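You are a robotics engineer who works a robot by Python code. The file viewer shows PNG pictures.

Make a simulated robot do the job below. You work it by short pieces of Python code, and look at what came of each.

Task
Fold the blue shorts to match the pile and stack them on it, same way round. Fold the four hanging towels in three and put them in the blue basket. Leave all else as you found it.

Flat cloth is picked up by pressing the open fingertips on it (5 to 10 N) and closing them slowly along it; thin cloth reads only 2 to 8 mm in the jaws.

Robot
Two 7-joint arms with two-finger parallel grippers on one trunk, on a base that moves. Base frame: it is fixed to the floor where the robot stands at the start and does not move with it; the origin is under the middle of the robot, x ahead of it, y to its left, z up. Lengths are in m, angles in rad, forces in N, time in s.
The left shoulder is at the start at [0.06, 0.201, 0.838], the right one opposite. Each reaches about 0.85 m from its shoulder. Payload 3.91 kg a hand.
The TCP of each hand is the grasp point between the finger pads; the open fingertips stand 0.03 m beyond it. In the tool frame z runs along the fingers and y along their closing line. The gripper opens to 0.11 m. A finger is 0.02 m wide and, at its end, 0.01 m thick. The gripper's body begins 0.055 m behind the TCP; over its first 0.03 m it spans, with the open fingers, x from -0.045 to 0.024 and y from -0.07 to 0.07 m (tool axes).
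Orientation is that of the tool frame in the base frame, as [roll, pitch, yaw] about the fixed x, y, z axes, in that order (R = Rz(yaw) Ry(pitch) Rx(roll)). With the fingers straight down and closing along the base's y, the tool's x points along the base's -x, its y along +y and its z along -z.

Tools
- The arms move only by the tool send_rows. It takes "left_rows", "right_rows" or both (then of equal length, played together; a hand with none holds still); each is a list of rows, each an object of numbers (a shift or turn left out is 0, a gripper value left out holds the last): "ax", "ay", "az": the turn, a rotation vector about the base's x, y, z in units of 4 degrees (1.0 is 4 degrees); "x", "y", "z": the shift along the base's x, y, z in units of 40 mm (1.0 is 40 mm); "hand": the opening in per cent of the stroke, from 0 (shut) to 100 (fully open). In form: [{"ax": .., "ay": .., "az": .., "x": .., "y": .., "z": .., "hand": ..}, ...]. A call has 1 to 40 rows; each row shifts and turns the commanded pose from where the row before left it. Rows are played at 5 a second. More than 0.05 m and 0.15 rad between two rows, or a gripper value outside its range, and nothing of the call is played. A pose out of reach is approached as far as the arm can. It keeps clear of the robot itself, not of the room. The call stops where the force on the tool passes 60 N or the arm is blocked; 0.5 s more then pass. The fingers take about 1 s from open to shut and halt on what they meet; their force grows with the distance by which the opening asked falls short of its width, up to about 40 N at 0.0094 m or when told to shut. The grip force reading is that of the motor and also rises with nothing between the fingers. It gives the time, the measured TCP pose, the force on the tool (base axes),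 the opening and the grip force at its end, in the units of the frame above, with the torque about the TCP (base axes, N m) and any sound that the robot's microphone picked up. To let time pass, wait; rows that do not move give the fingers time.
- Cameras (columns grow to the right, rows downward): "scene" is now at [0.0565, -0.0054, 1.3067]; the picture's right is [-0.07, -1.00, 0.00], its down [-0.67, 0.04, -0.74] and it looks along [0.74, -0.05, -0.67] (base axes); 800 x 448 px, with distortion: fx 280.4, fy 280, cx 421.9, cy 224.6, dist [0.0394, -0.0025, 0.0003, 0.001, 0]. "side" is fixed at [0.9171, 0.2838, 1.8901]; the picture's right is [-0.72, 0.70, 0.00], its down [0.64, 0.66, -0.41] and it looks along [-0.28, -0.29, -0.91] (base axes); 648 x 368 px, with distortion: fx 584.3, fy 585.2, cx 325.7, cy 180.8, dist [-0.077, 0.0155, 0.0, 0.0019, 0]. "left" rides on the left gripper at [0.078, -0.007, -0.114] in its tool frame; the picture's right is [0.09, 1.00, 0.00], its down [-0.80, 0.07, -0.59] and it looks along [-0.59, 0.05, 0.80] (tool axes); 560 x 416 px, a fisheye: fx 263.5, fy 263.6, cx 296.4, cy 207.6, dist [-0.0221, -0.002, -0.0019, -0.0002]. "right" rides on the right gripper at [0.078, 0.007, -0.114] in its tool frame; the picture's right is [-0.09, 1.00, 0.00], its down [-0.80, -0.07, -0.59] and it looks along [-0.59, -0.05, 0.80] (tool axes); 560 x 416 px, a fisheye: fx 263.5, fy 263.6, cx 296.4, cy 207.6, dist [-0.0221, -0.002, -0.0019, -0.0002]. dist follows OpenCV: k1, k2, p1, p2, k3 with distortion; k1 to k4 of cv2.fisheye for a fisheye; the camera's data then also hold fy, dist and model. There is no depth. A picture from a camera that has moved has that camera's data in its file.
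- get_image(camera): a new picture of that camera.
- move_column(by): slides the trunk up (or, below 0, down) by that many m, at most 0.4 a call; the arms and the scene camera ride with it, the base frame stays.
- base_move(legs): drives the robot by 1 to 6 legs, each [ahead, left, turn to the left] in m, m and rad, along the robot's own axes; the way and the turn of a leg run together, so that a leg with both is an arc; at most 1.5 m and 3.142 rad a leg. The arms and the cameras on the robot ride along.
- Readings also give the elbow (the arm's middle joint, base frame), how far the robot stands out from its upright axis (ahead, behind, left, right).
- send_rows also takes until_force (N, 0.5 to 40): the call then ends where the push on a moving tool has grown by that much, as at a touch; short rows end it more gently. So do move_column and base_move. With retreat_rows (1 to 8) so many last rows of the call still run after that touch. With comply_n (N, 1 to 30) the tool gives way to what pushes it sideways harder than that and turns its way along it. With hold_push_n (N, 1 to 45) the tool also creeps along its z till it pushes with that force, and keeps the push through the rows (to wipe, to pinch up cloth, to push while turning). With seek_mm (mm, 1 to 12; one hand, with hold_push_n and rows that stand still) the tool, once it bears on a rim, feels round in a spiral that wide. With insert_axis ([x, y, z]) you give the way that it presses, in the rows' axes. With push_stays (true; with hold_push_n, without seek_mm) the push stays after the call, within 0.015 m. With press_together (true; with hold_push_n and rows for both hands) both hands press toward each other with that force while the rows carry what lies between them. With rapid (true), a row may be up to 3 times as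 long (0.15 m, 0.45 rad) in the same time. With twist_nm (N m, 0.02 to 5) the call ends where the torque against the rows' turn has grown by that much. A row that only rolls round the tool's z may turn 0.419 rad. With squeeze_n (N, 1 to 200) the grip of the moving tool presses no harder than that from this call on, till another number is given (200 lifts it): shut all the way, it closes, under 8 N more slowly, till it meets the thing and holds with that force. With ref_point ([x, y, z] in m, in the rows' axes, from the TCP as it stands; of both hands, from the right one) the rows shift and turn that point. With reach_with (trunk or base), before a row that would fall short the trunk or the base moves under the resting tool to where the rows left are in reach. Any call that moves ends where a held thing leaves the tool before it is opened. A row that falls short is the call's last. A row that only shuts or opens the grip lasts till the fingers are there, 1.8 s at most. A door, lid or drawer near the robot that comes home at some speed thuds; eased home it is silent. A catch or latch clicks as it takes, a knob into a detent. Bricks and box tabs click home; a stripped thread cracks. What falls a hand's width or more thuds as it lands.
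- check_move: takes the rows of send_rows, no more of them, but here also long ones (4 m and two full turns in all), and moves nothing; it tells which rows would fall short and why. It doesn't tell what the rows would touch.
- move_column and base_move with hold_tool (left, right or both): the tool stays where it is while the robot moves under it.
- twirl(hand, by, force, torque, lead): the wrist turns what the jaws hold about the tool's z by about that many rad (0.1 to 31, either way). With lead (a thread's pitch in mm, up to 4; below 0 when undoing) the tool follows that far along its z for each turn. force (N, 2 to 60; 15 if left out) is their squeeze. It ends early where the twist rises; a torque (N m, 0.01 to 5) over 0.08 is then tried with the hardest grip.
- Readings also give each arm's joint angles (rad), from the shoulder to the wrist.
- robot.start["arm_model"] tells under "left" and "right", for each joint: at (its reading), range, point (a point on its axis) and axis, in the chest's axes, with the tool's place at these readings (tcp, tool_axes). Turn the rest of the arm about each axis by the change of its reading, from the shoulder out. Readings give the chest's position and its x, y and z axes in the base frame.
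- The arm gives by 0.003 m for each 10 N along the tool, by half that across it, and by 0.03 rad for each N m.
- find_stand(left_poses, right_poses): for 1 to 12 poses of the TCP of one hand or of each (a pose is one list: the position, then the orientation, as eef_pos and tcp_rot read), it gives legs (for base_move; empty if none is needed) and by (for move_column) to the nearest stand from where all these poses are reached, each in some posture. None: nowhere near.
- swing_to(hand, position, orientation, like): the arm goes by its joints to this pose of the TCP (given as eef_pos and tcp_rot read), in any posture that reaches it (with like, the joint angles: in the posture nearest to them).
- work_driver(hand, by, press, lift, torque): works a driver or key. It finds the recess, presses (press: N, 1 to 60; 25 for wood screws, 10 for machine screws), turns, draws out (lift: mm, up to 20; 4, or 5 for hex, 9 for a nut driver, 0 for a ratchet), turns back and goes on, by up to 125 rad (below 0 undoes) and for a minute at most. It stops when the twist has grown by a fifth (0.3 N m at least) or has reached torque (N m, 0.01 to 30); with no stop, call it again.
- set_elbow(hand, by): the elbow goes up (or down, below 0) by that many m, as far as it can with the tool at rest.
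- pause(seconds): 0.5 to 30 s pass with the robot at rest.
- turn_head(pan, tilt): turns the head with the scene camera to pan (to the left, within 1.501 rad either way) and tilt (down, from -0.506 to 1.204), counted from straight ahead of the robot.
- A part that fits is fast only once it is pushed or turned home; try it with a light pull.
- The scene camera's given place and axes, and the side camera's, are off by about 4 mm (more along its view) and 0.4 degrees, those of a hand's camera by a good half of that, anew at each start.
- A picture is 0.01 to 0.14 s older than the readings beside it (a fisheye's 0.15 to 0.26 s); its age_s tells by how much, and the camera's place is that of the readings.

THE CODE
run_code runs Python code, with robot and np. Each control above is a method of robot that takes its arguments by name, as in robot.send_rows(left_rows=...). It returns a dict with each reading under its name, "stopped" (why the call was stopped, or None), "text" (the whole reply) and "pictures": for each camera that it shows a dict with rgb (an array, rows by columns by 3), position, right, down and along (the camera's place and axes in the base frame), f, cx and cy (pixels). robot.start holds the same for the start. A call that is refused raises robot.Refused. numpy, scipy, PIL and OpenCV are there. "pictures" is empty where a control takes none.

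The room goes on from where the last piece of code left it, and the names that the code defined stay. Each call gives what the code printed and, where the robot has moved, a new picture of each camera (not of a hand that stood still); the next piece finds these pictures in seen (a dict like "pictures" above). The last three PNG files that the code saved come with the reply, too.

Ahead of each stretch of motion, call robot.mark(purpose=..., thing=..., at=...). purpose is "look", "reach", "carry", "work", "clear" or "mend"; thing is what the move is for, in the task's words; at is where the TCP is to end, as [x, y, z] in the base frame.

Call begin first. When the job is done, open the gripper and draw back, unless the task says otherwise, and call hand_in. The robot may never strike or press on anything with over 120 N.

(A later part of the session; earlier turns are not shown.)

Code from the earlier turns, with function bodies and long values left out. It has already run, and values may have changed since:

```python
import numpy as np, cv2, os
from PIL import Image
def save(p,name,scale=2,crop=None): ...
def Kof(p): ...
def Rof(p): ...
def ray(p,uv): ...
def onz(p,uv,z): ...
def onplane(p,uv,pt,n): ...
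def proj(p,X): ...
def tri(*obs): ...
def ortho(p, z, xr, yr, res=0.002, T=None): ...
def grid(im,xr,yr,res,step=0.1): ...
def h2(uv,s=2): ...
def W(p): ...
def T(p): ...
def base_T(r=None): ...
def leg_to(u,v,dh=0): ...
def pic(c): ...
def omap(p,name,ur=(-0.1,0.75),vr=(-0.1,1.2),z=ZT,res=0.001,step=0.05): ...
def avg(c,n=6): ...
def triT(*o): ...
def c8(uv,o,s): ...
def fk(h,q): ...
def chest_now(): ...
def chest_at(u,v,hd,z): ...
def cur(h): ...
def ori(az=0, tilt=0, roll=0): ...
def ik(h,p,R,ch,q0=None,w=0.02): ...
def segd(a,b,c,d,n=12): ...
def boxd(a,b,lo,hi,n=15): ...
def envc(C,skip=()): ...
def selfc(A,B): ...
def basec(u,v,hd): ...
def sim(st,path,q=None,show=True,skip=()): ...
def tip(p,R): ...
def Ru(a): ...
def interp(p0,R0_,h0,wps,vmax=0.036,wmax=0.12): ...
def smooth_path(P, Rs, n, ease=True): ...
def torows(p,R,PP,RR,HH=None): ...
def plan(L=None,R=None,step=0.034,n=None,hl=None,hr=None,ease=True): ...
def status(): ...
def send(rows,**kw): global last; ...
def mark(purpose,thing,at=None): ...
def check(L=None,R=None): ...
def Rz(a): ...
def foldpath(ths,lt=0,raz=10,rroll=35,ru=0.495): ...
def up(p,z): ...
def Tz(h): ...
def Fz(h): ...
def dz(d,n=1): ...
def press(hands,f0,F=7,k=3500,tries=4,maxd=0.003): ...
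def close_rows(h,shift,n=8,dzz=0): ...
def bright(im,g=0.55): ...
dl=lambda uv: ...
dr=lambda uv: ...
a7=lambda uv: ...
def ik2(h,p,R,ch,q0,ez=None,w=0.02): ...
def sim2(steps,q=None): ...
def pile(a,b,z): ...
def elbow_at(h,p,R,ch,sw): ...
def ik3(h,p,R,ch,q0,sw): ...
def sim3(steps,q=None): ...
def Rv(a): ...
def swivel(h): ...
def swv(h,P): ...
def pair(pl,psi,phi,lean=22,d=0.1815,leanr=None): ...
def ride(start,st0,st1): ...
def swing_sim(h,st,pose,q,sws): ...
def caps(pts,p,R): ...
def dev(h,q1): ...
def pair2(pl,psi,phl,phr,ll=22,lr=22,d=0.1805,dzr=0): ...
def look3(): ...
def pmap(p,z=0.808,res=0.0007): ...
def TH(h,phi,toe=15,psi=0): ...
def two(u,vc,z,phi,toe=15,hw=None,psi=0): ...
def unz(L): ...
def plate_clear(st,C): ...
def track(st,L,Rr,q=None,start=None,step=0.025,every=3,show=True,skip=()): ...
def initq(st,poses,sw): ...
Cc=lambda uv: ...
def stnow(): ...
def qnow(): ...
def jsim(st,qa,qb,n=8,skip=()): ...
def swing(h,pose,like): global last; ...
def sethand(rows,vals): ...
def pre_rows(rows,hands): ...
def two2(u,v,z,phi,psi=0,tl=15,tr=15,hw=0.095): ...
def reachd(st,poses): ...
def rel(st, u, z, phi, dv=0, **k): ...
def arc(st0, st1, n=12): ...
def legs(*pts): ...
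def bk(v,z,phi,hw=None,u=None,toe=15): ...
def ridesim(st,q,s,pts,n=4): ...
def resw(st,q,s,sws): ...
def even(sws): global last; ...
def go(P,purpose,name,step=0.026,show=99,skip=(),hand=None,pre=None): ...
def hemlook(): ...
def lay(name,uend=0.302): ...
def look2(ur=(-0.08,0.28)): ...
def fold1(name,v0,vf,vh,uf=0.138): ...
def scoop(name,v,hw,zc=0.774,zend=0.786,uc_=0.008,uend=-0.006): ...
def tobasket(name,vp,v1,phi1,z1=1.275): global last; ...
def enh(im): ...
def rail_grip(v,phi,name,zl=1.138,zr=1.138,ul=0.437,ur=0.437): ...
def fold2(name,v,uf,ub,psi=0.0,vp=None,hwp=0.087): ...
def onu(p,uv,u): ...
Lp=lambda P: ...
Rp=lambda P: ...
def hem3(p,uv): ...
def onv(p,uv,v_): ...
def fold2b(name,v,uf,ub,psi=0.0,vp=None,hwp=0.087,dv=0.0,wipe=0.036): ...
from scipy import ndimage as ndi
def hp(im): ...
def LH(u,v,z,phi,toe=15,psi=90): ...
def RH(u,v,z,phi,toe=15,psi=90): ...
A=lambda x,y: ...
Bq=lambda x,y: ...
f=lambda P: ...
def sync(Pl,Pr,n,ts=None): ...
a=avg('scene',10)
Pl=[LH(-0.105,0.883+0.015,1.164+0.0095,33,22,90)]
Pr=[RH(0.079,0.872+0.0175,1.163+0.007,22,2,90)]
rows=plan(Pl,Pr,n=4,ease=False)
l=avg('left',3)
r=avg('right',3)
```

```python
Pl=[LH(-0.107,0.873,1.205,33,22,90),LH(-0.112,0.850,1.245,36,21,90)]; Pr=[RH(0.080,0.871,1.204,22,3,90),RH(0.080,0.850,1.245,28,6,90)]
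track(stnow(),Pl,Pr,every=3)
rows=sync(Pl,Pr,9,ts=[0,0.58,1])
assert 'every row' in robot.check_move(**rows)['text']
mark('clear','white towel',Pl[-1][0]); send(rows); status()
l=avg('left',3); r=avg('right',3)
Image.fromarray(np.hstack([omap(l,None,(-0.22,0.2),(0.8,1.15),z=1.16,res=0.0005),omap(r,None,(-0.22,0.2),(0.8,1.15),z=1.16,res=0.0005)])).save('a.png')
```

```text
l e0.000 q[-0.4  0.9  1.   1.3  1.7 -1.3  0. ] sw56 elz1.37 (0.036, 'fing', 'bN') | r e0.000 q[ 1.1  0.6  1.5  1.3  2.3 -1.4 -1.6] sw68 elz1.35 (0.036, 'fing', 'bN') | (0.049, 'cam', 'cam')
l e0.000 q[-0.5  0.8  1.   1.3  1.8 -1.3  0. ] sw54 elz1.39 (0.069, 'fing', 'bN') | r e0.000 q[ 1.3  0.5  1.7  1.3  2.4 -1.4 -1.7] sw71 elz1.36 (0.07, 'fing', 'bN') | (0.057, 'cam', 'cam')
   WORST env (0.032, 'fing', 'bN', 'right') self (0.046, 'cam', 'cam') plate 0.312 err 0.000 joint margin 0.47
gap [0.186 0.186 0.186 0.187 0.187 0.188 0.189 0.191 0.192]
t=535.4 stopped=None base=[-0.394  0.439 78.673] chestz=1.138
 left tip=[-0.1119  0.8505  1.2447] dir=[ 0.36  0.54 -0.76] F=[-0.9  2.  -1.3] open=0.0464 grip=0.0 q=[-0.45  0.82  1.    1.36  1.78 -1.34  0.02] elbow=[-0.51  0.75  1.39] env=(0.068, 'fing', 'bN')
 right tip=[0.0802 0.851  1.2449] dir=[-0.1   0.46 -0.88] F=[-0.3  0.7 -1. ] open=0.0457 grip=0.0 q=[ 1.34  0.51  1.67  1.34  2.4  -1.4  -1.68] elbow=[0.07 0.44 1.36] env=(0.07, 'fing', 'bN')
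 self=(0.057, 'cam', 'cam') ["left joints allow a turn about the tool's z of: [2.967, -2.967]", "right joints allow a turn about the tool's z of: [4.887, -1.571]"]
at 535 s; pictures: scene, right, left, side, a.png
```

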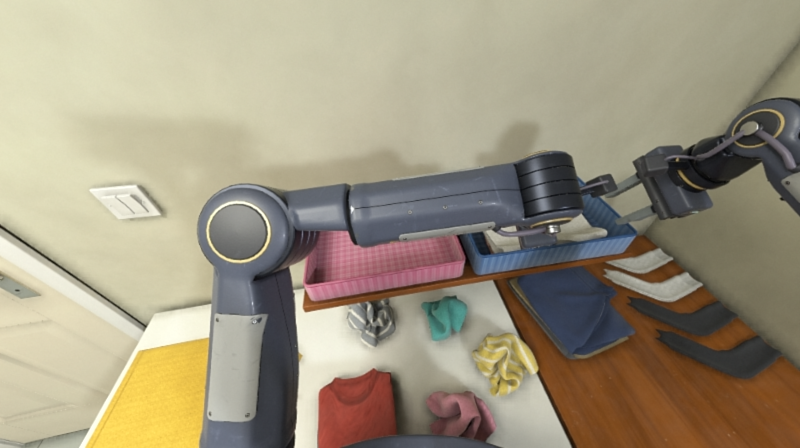

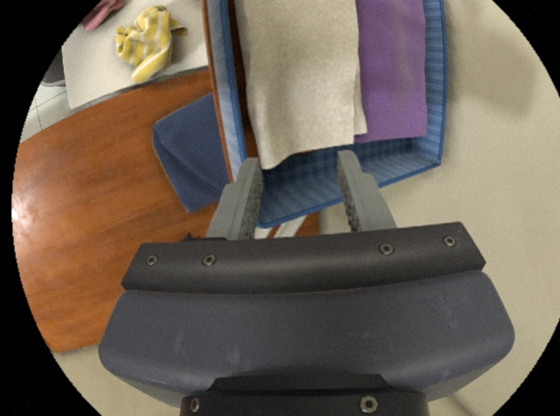

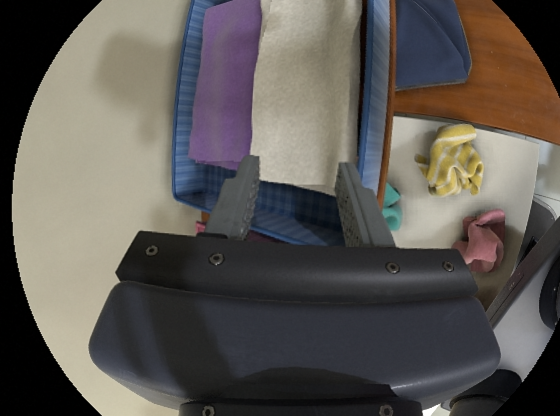

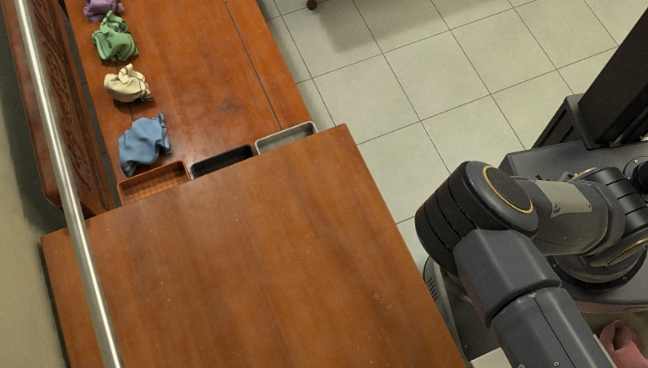

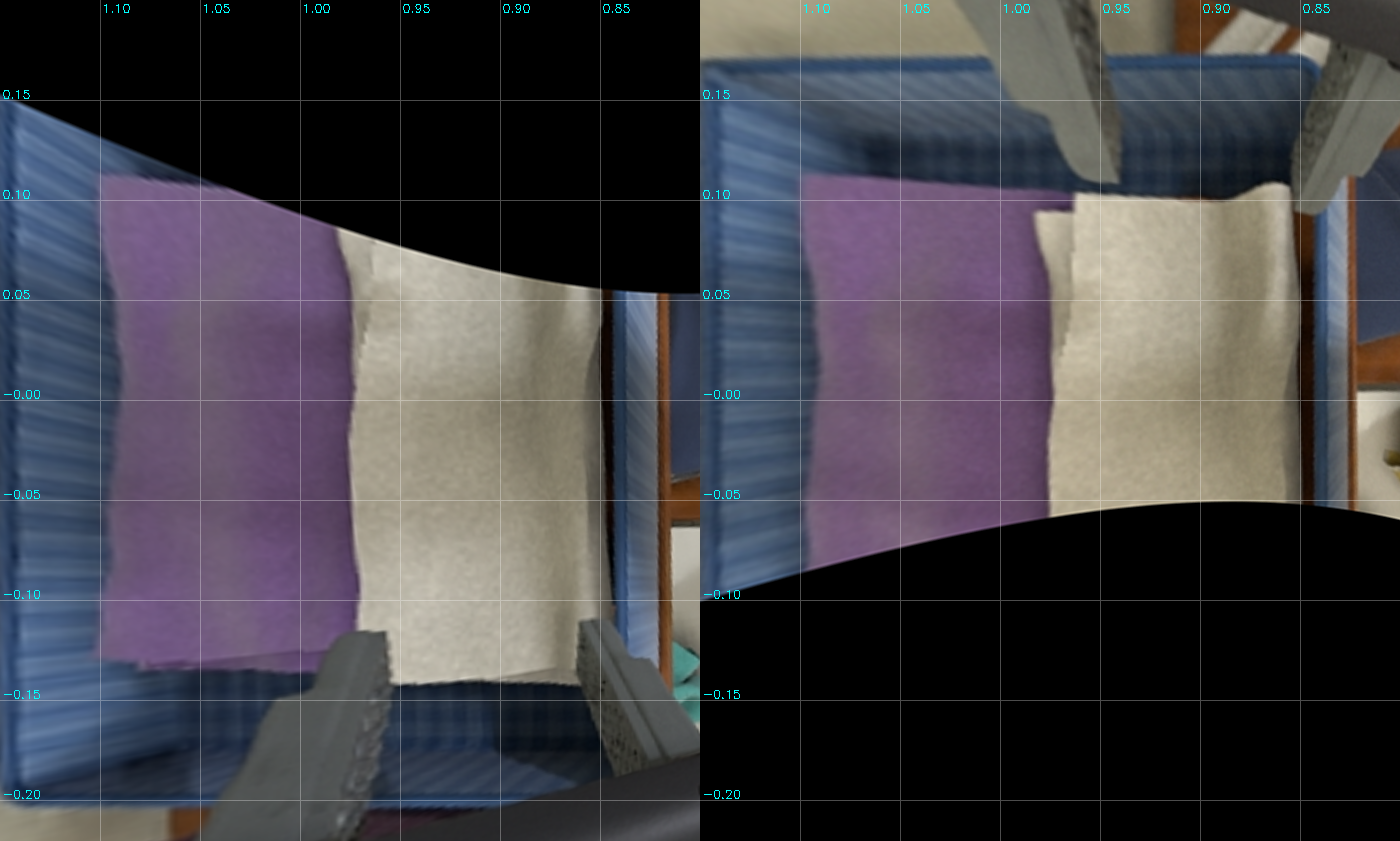

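```python
l=avg('left',24); r=avg('right',24)
ur=(-0.16,0.13); vr=(0.82,1.13); res=0.001
zs=np.arange(1.13,1.205,0.002); C=[]
for z in zs:
    A_,ma=hp(ortho(l,z,ur,vr,res,W)); B_,mb=hp(ortho(r,z,ur,vr,res,W))
    f=lambda x:ndi.gaussian_filter(x,(6,3))
    n=f(A_*B_)/np.sqrt(f(A_*A_)*f(B_*B_)+1e-10); n[~ndi.binary_erosion(ma&mb,iterations=6)]=-1
    C.append(n)
C=ndi.gaussian_filter1d(np.array(C),0.7,axis=0); Z=zs[C.argmax(0)]; Q=C.max(0)
vs=np.arange(1.09,0.845,-0.012)
for u_ in (0.06,0.045,0.03,0.015,0,-0.015,-0.03,-0.045):
    i=int((ur[1]-u_)/res); print('%6.3f'%u_,' '.join('%4d'%(round((Z[i,int((vr[1]-v_)/res)]-1)*1000) if Q[i,int((vr[1]-v_)/res)]>0.3 else 0) for v_ in vs))
print('      ',' '.join('%4d'%round(v_*1000) for v_ in vs))
a=avg('scene',10); save(enh(a['rgb'][195:285,460:640]),'a.png',8)
save(np.hstack([enh(l['rgb'][0:220,170:410]),enh(r['rgb'][0:220,210:450])]),'b.png',3.5)
```

```text
0.060  156  170  178  186  194  156  156  154  144  152  168  178    0    0    0    0    0    0  130  142    0
 0.045  156  166  174  182  194  158  158  156  146  154  160  160  158  154  150  150  150  148  130  148    0
 0.030  156  166  174  180  158  160  158  156  152  156  160  164  158  154  152  150  148  150  130  158    0
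 0.015  154  164  150  180  156  158  158  156  146  154  156  164  158  154  152  150  148  152  162  166  190
 0.000  154  150  152  154  156  158  158  154  152  158  160  162  156  154  150  148  148  150  160  142  192
-0.015  156  150  150  154  158  156  156  154  152  158  160  160  156  152  150  150  148  150  130  144  192
-0.030  156  150  150  154  156  156  156  152  148  154  158  158  154  152  150  148  148  150  134  140  192
-0.045  152  152  152  154  204  156  156  134  144  150  160    0    0    0    0    0    0    0    0  136    0
       1090 1078 1066 1054 1042 1030 1018 1006  994  982  970  958  946  934  922  910  898  886  874  862  850
at 535 s; pictures: a.png, b.png
```

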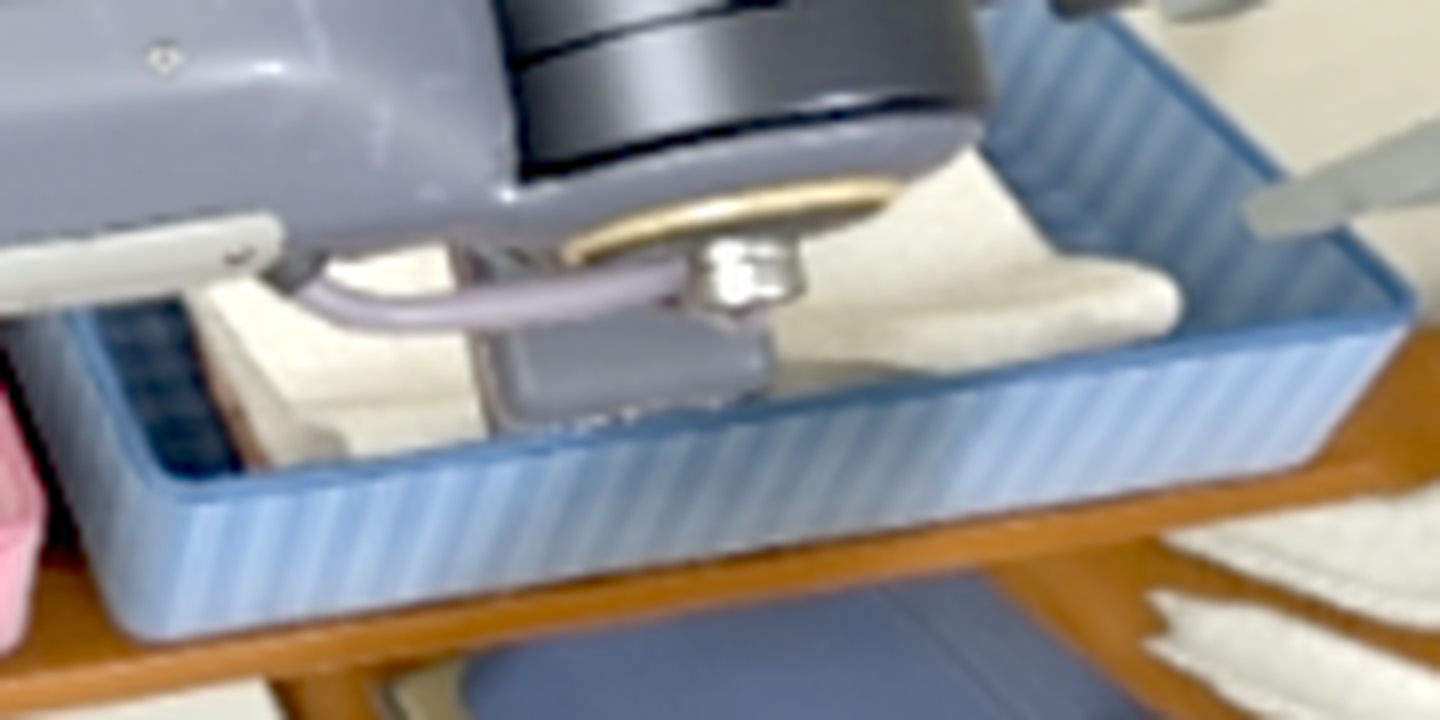

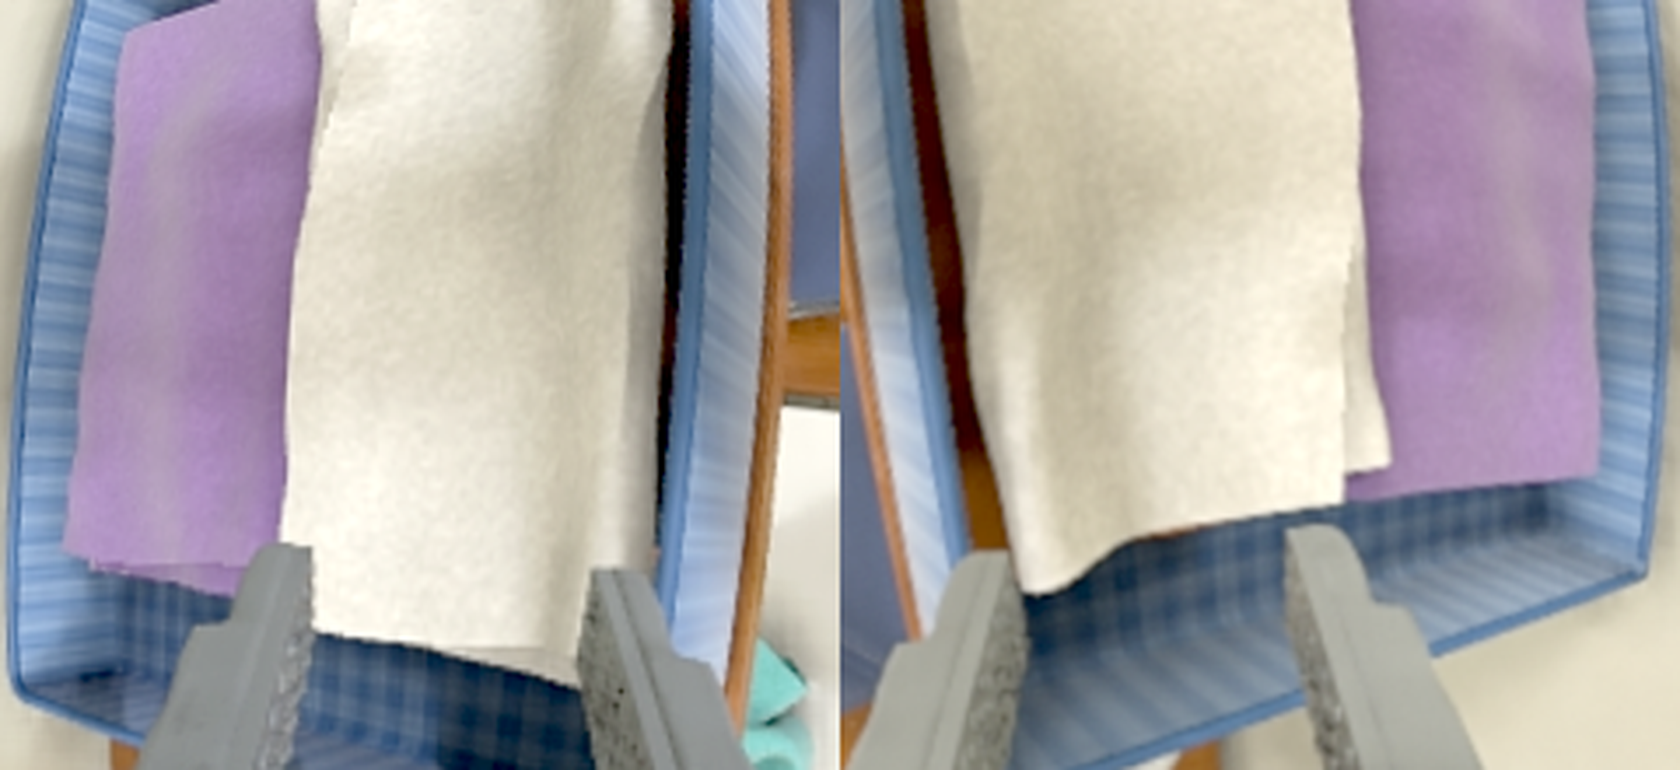

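```python
b=stnow(); tgt=(b[0]-0.2*np.cos(np.radians(b[2])),b[1]-0.2*np.sin(np.radians(b[2])),b[2])
stt,ss=ridesim(b,qnow(),{h:cur(h) for h in ('left','right')},[tgt])
mark('clear','white towel',ss['left'][0])
last=robot.base_move(legs=[[-0.2,0.0,0.0]]); status()
a=avg('scene',4); save(a,'a.png',2)
l=avg('left',4); r=avg('right',4)
save(np.hstack([l['rgb'][0:240,150:480],r['rgb'][0:240,120:450]]),'b.png',2.6)
```

```text
ride worst (0.068, 'fing', 'bN', 'left') base [0.24  0.033 0.244] tips [array([-0.151,  0.654,  1.245]), array([0.041, 0.655, 1.245])]
t=537.4 stopped=None base=[-0.429  0.24  78.73 ] chestz=1.138
 left tip=[-0.1523  0.6501  1.245 ] dir=[ 0.36  0.54 -0.76] F=[-0.5  1.5 -1.2] open=0.0464 grip=0.1 q=[-0.45  0.82  1.    1.36  1.78 -1.34  0.02] elbow=[-0.55  0.55  1.39] env=(0.188, 'fing', 'bL')
 right tip=[0.0397 0.6507 1.2453] dir=[-0.1   0.46 -0.88] F=[ 0.4  0.3 -0.7] open=0.0457 grip=0.1 q=[ 1.34  0.51  1.67  1.34  2.4  -1.4  -1.68] elbow=[0.03 0.24 1.36] env=(0.19, 'fing', 'bN')
 self=(0.057, 'cam', 'cam') []
at 537 s; pictures: scene, right, left, side, a.png, b.png
```

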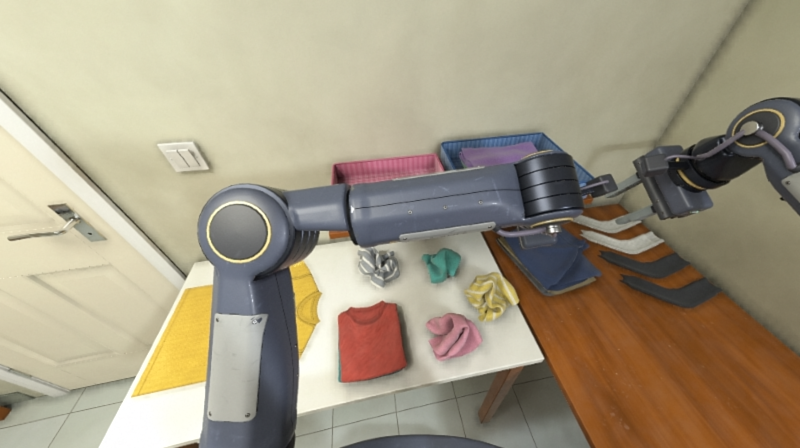

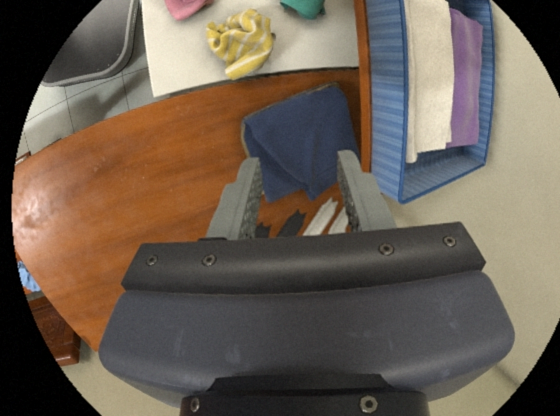

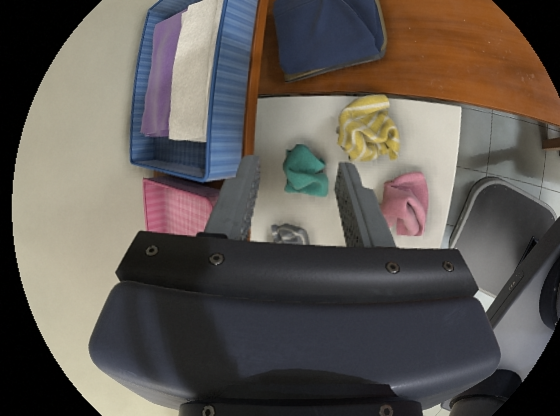

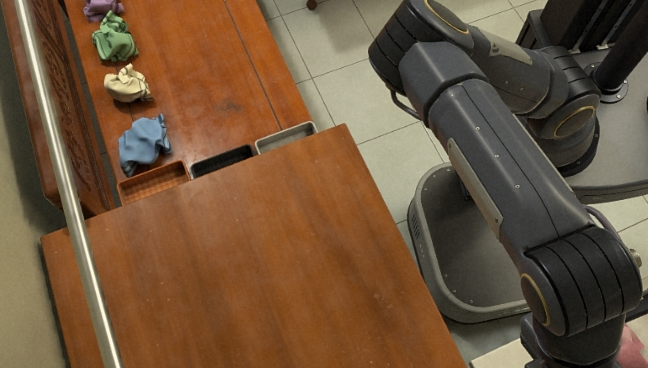

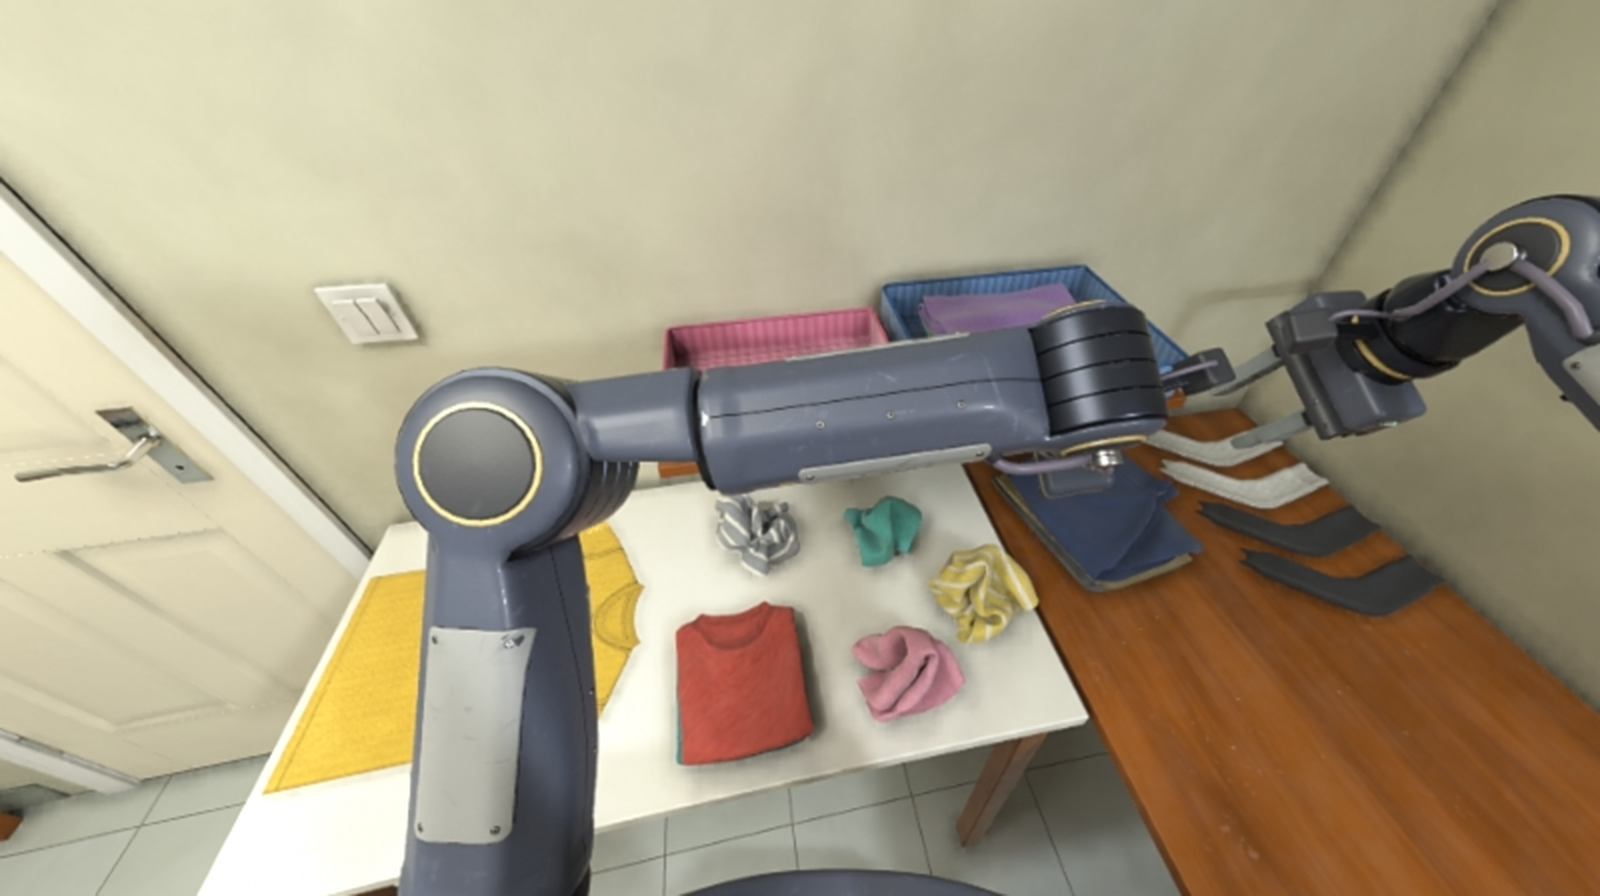

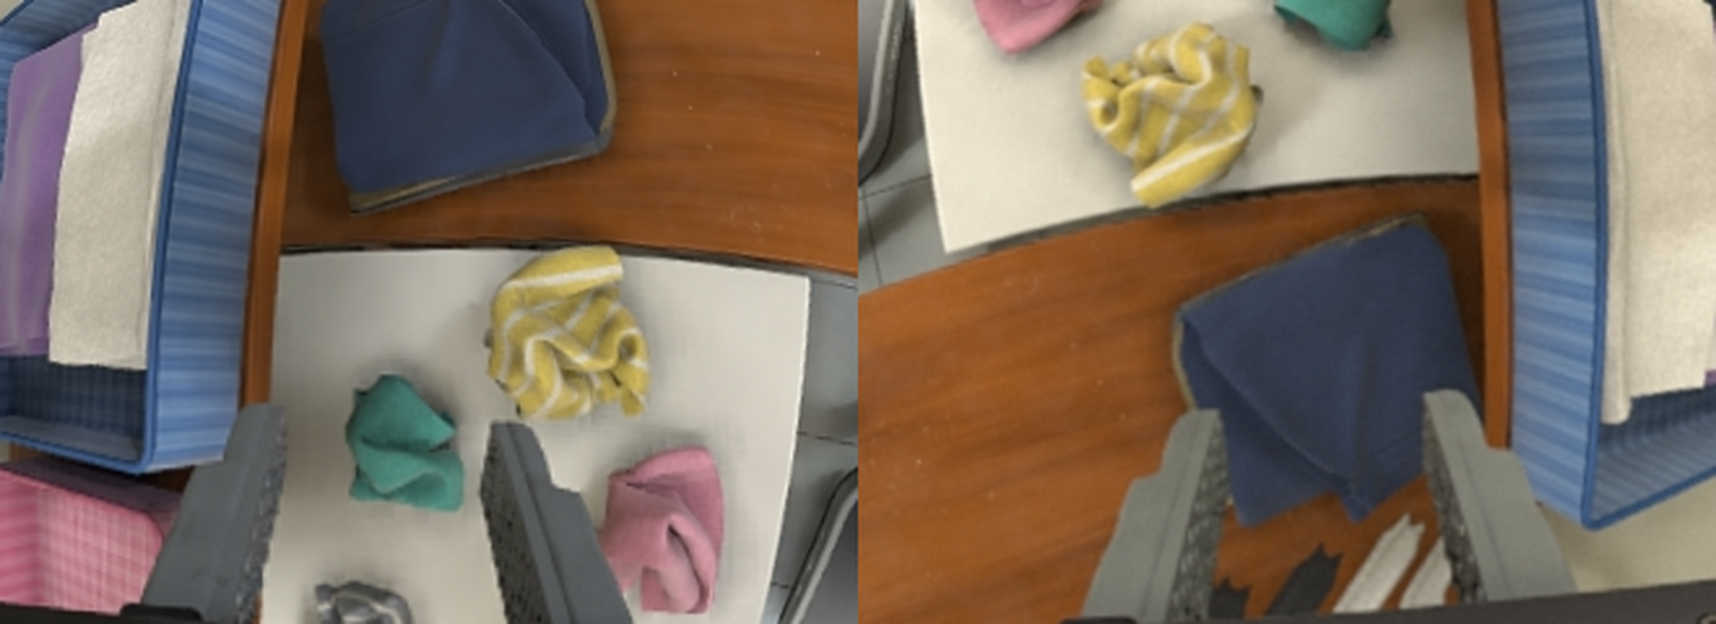

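```python
s0=robot.start['pictures']['scene']
r=avg('right',8); l=avg('left',8)
ur=(-0.05,0.7); vr=(0.0,1.15)
Image.fromarray(np.vstack([bright(omap(s0,None,(-0.05,0.45),(0.6,1.15),z=0.80,res=0.001),0.7),bright(omap(r,None,(-0.05,0.45),(0.6,1.15),z=0.81,res=0.001),0.7)])).save('a.png')
save(s0,'b.png',2)
```

```text
at 537 s; pictures: a.png, b.png
```

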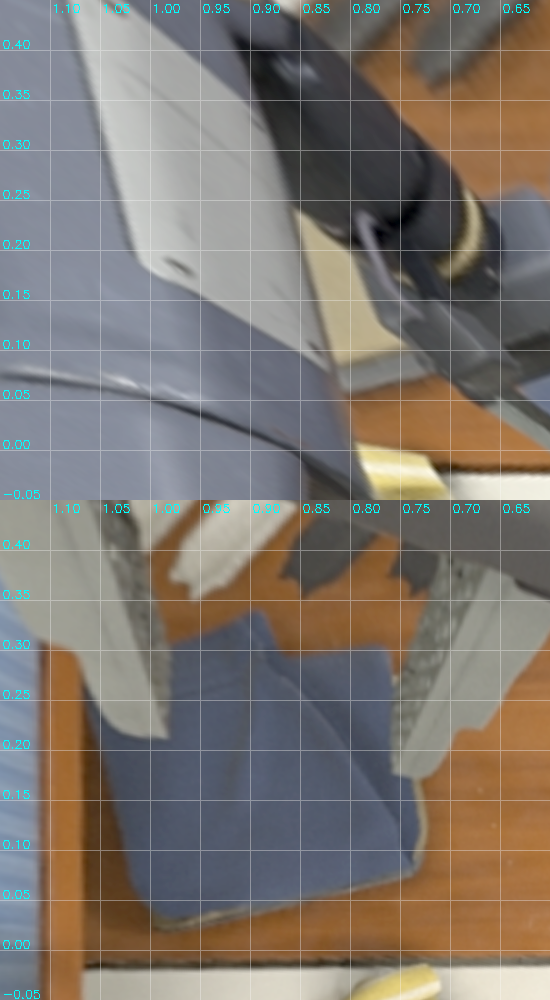

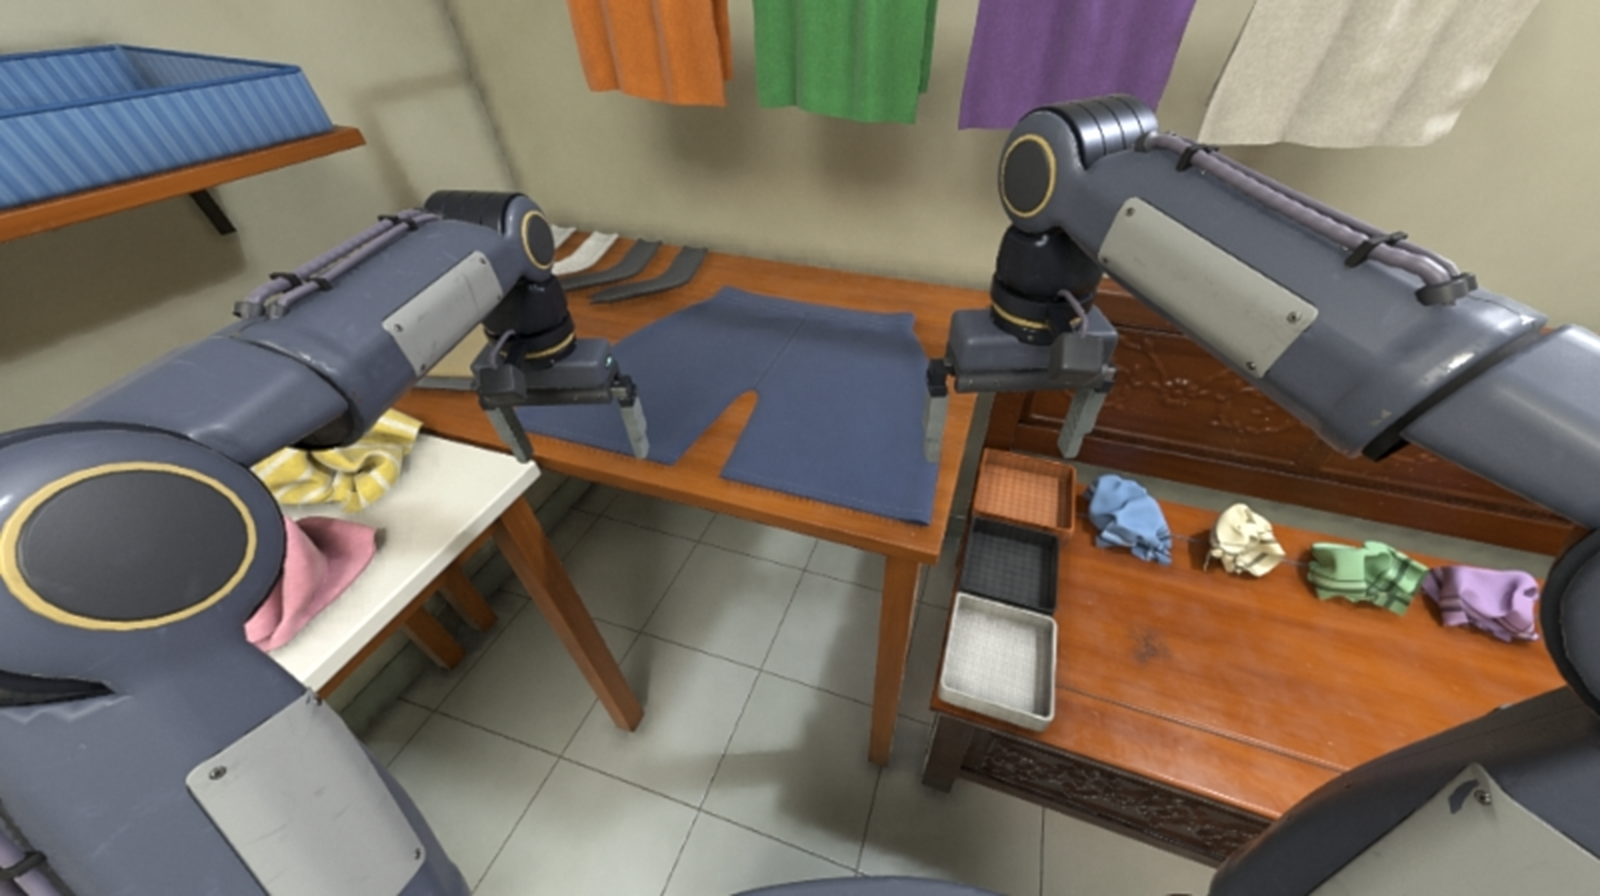

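Request:
hand_in()

```text
Handed in.
```

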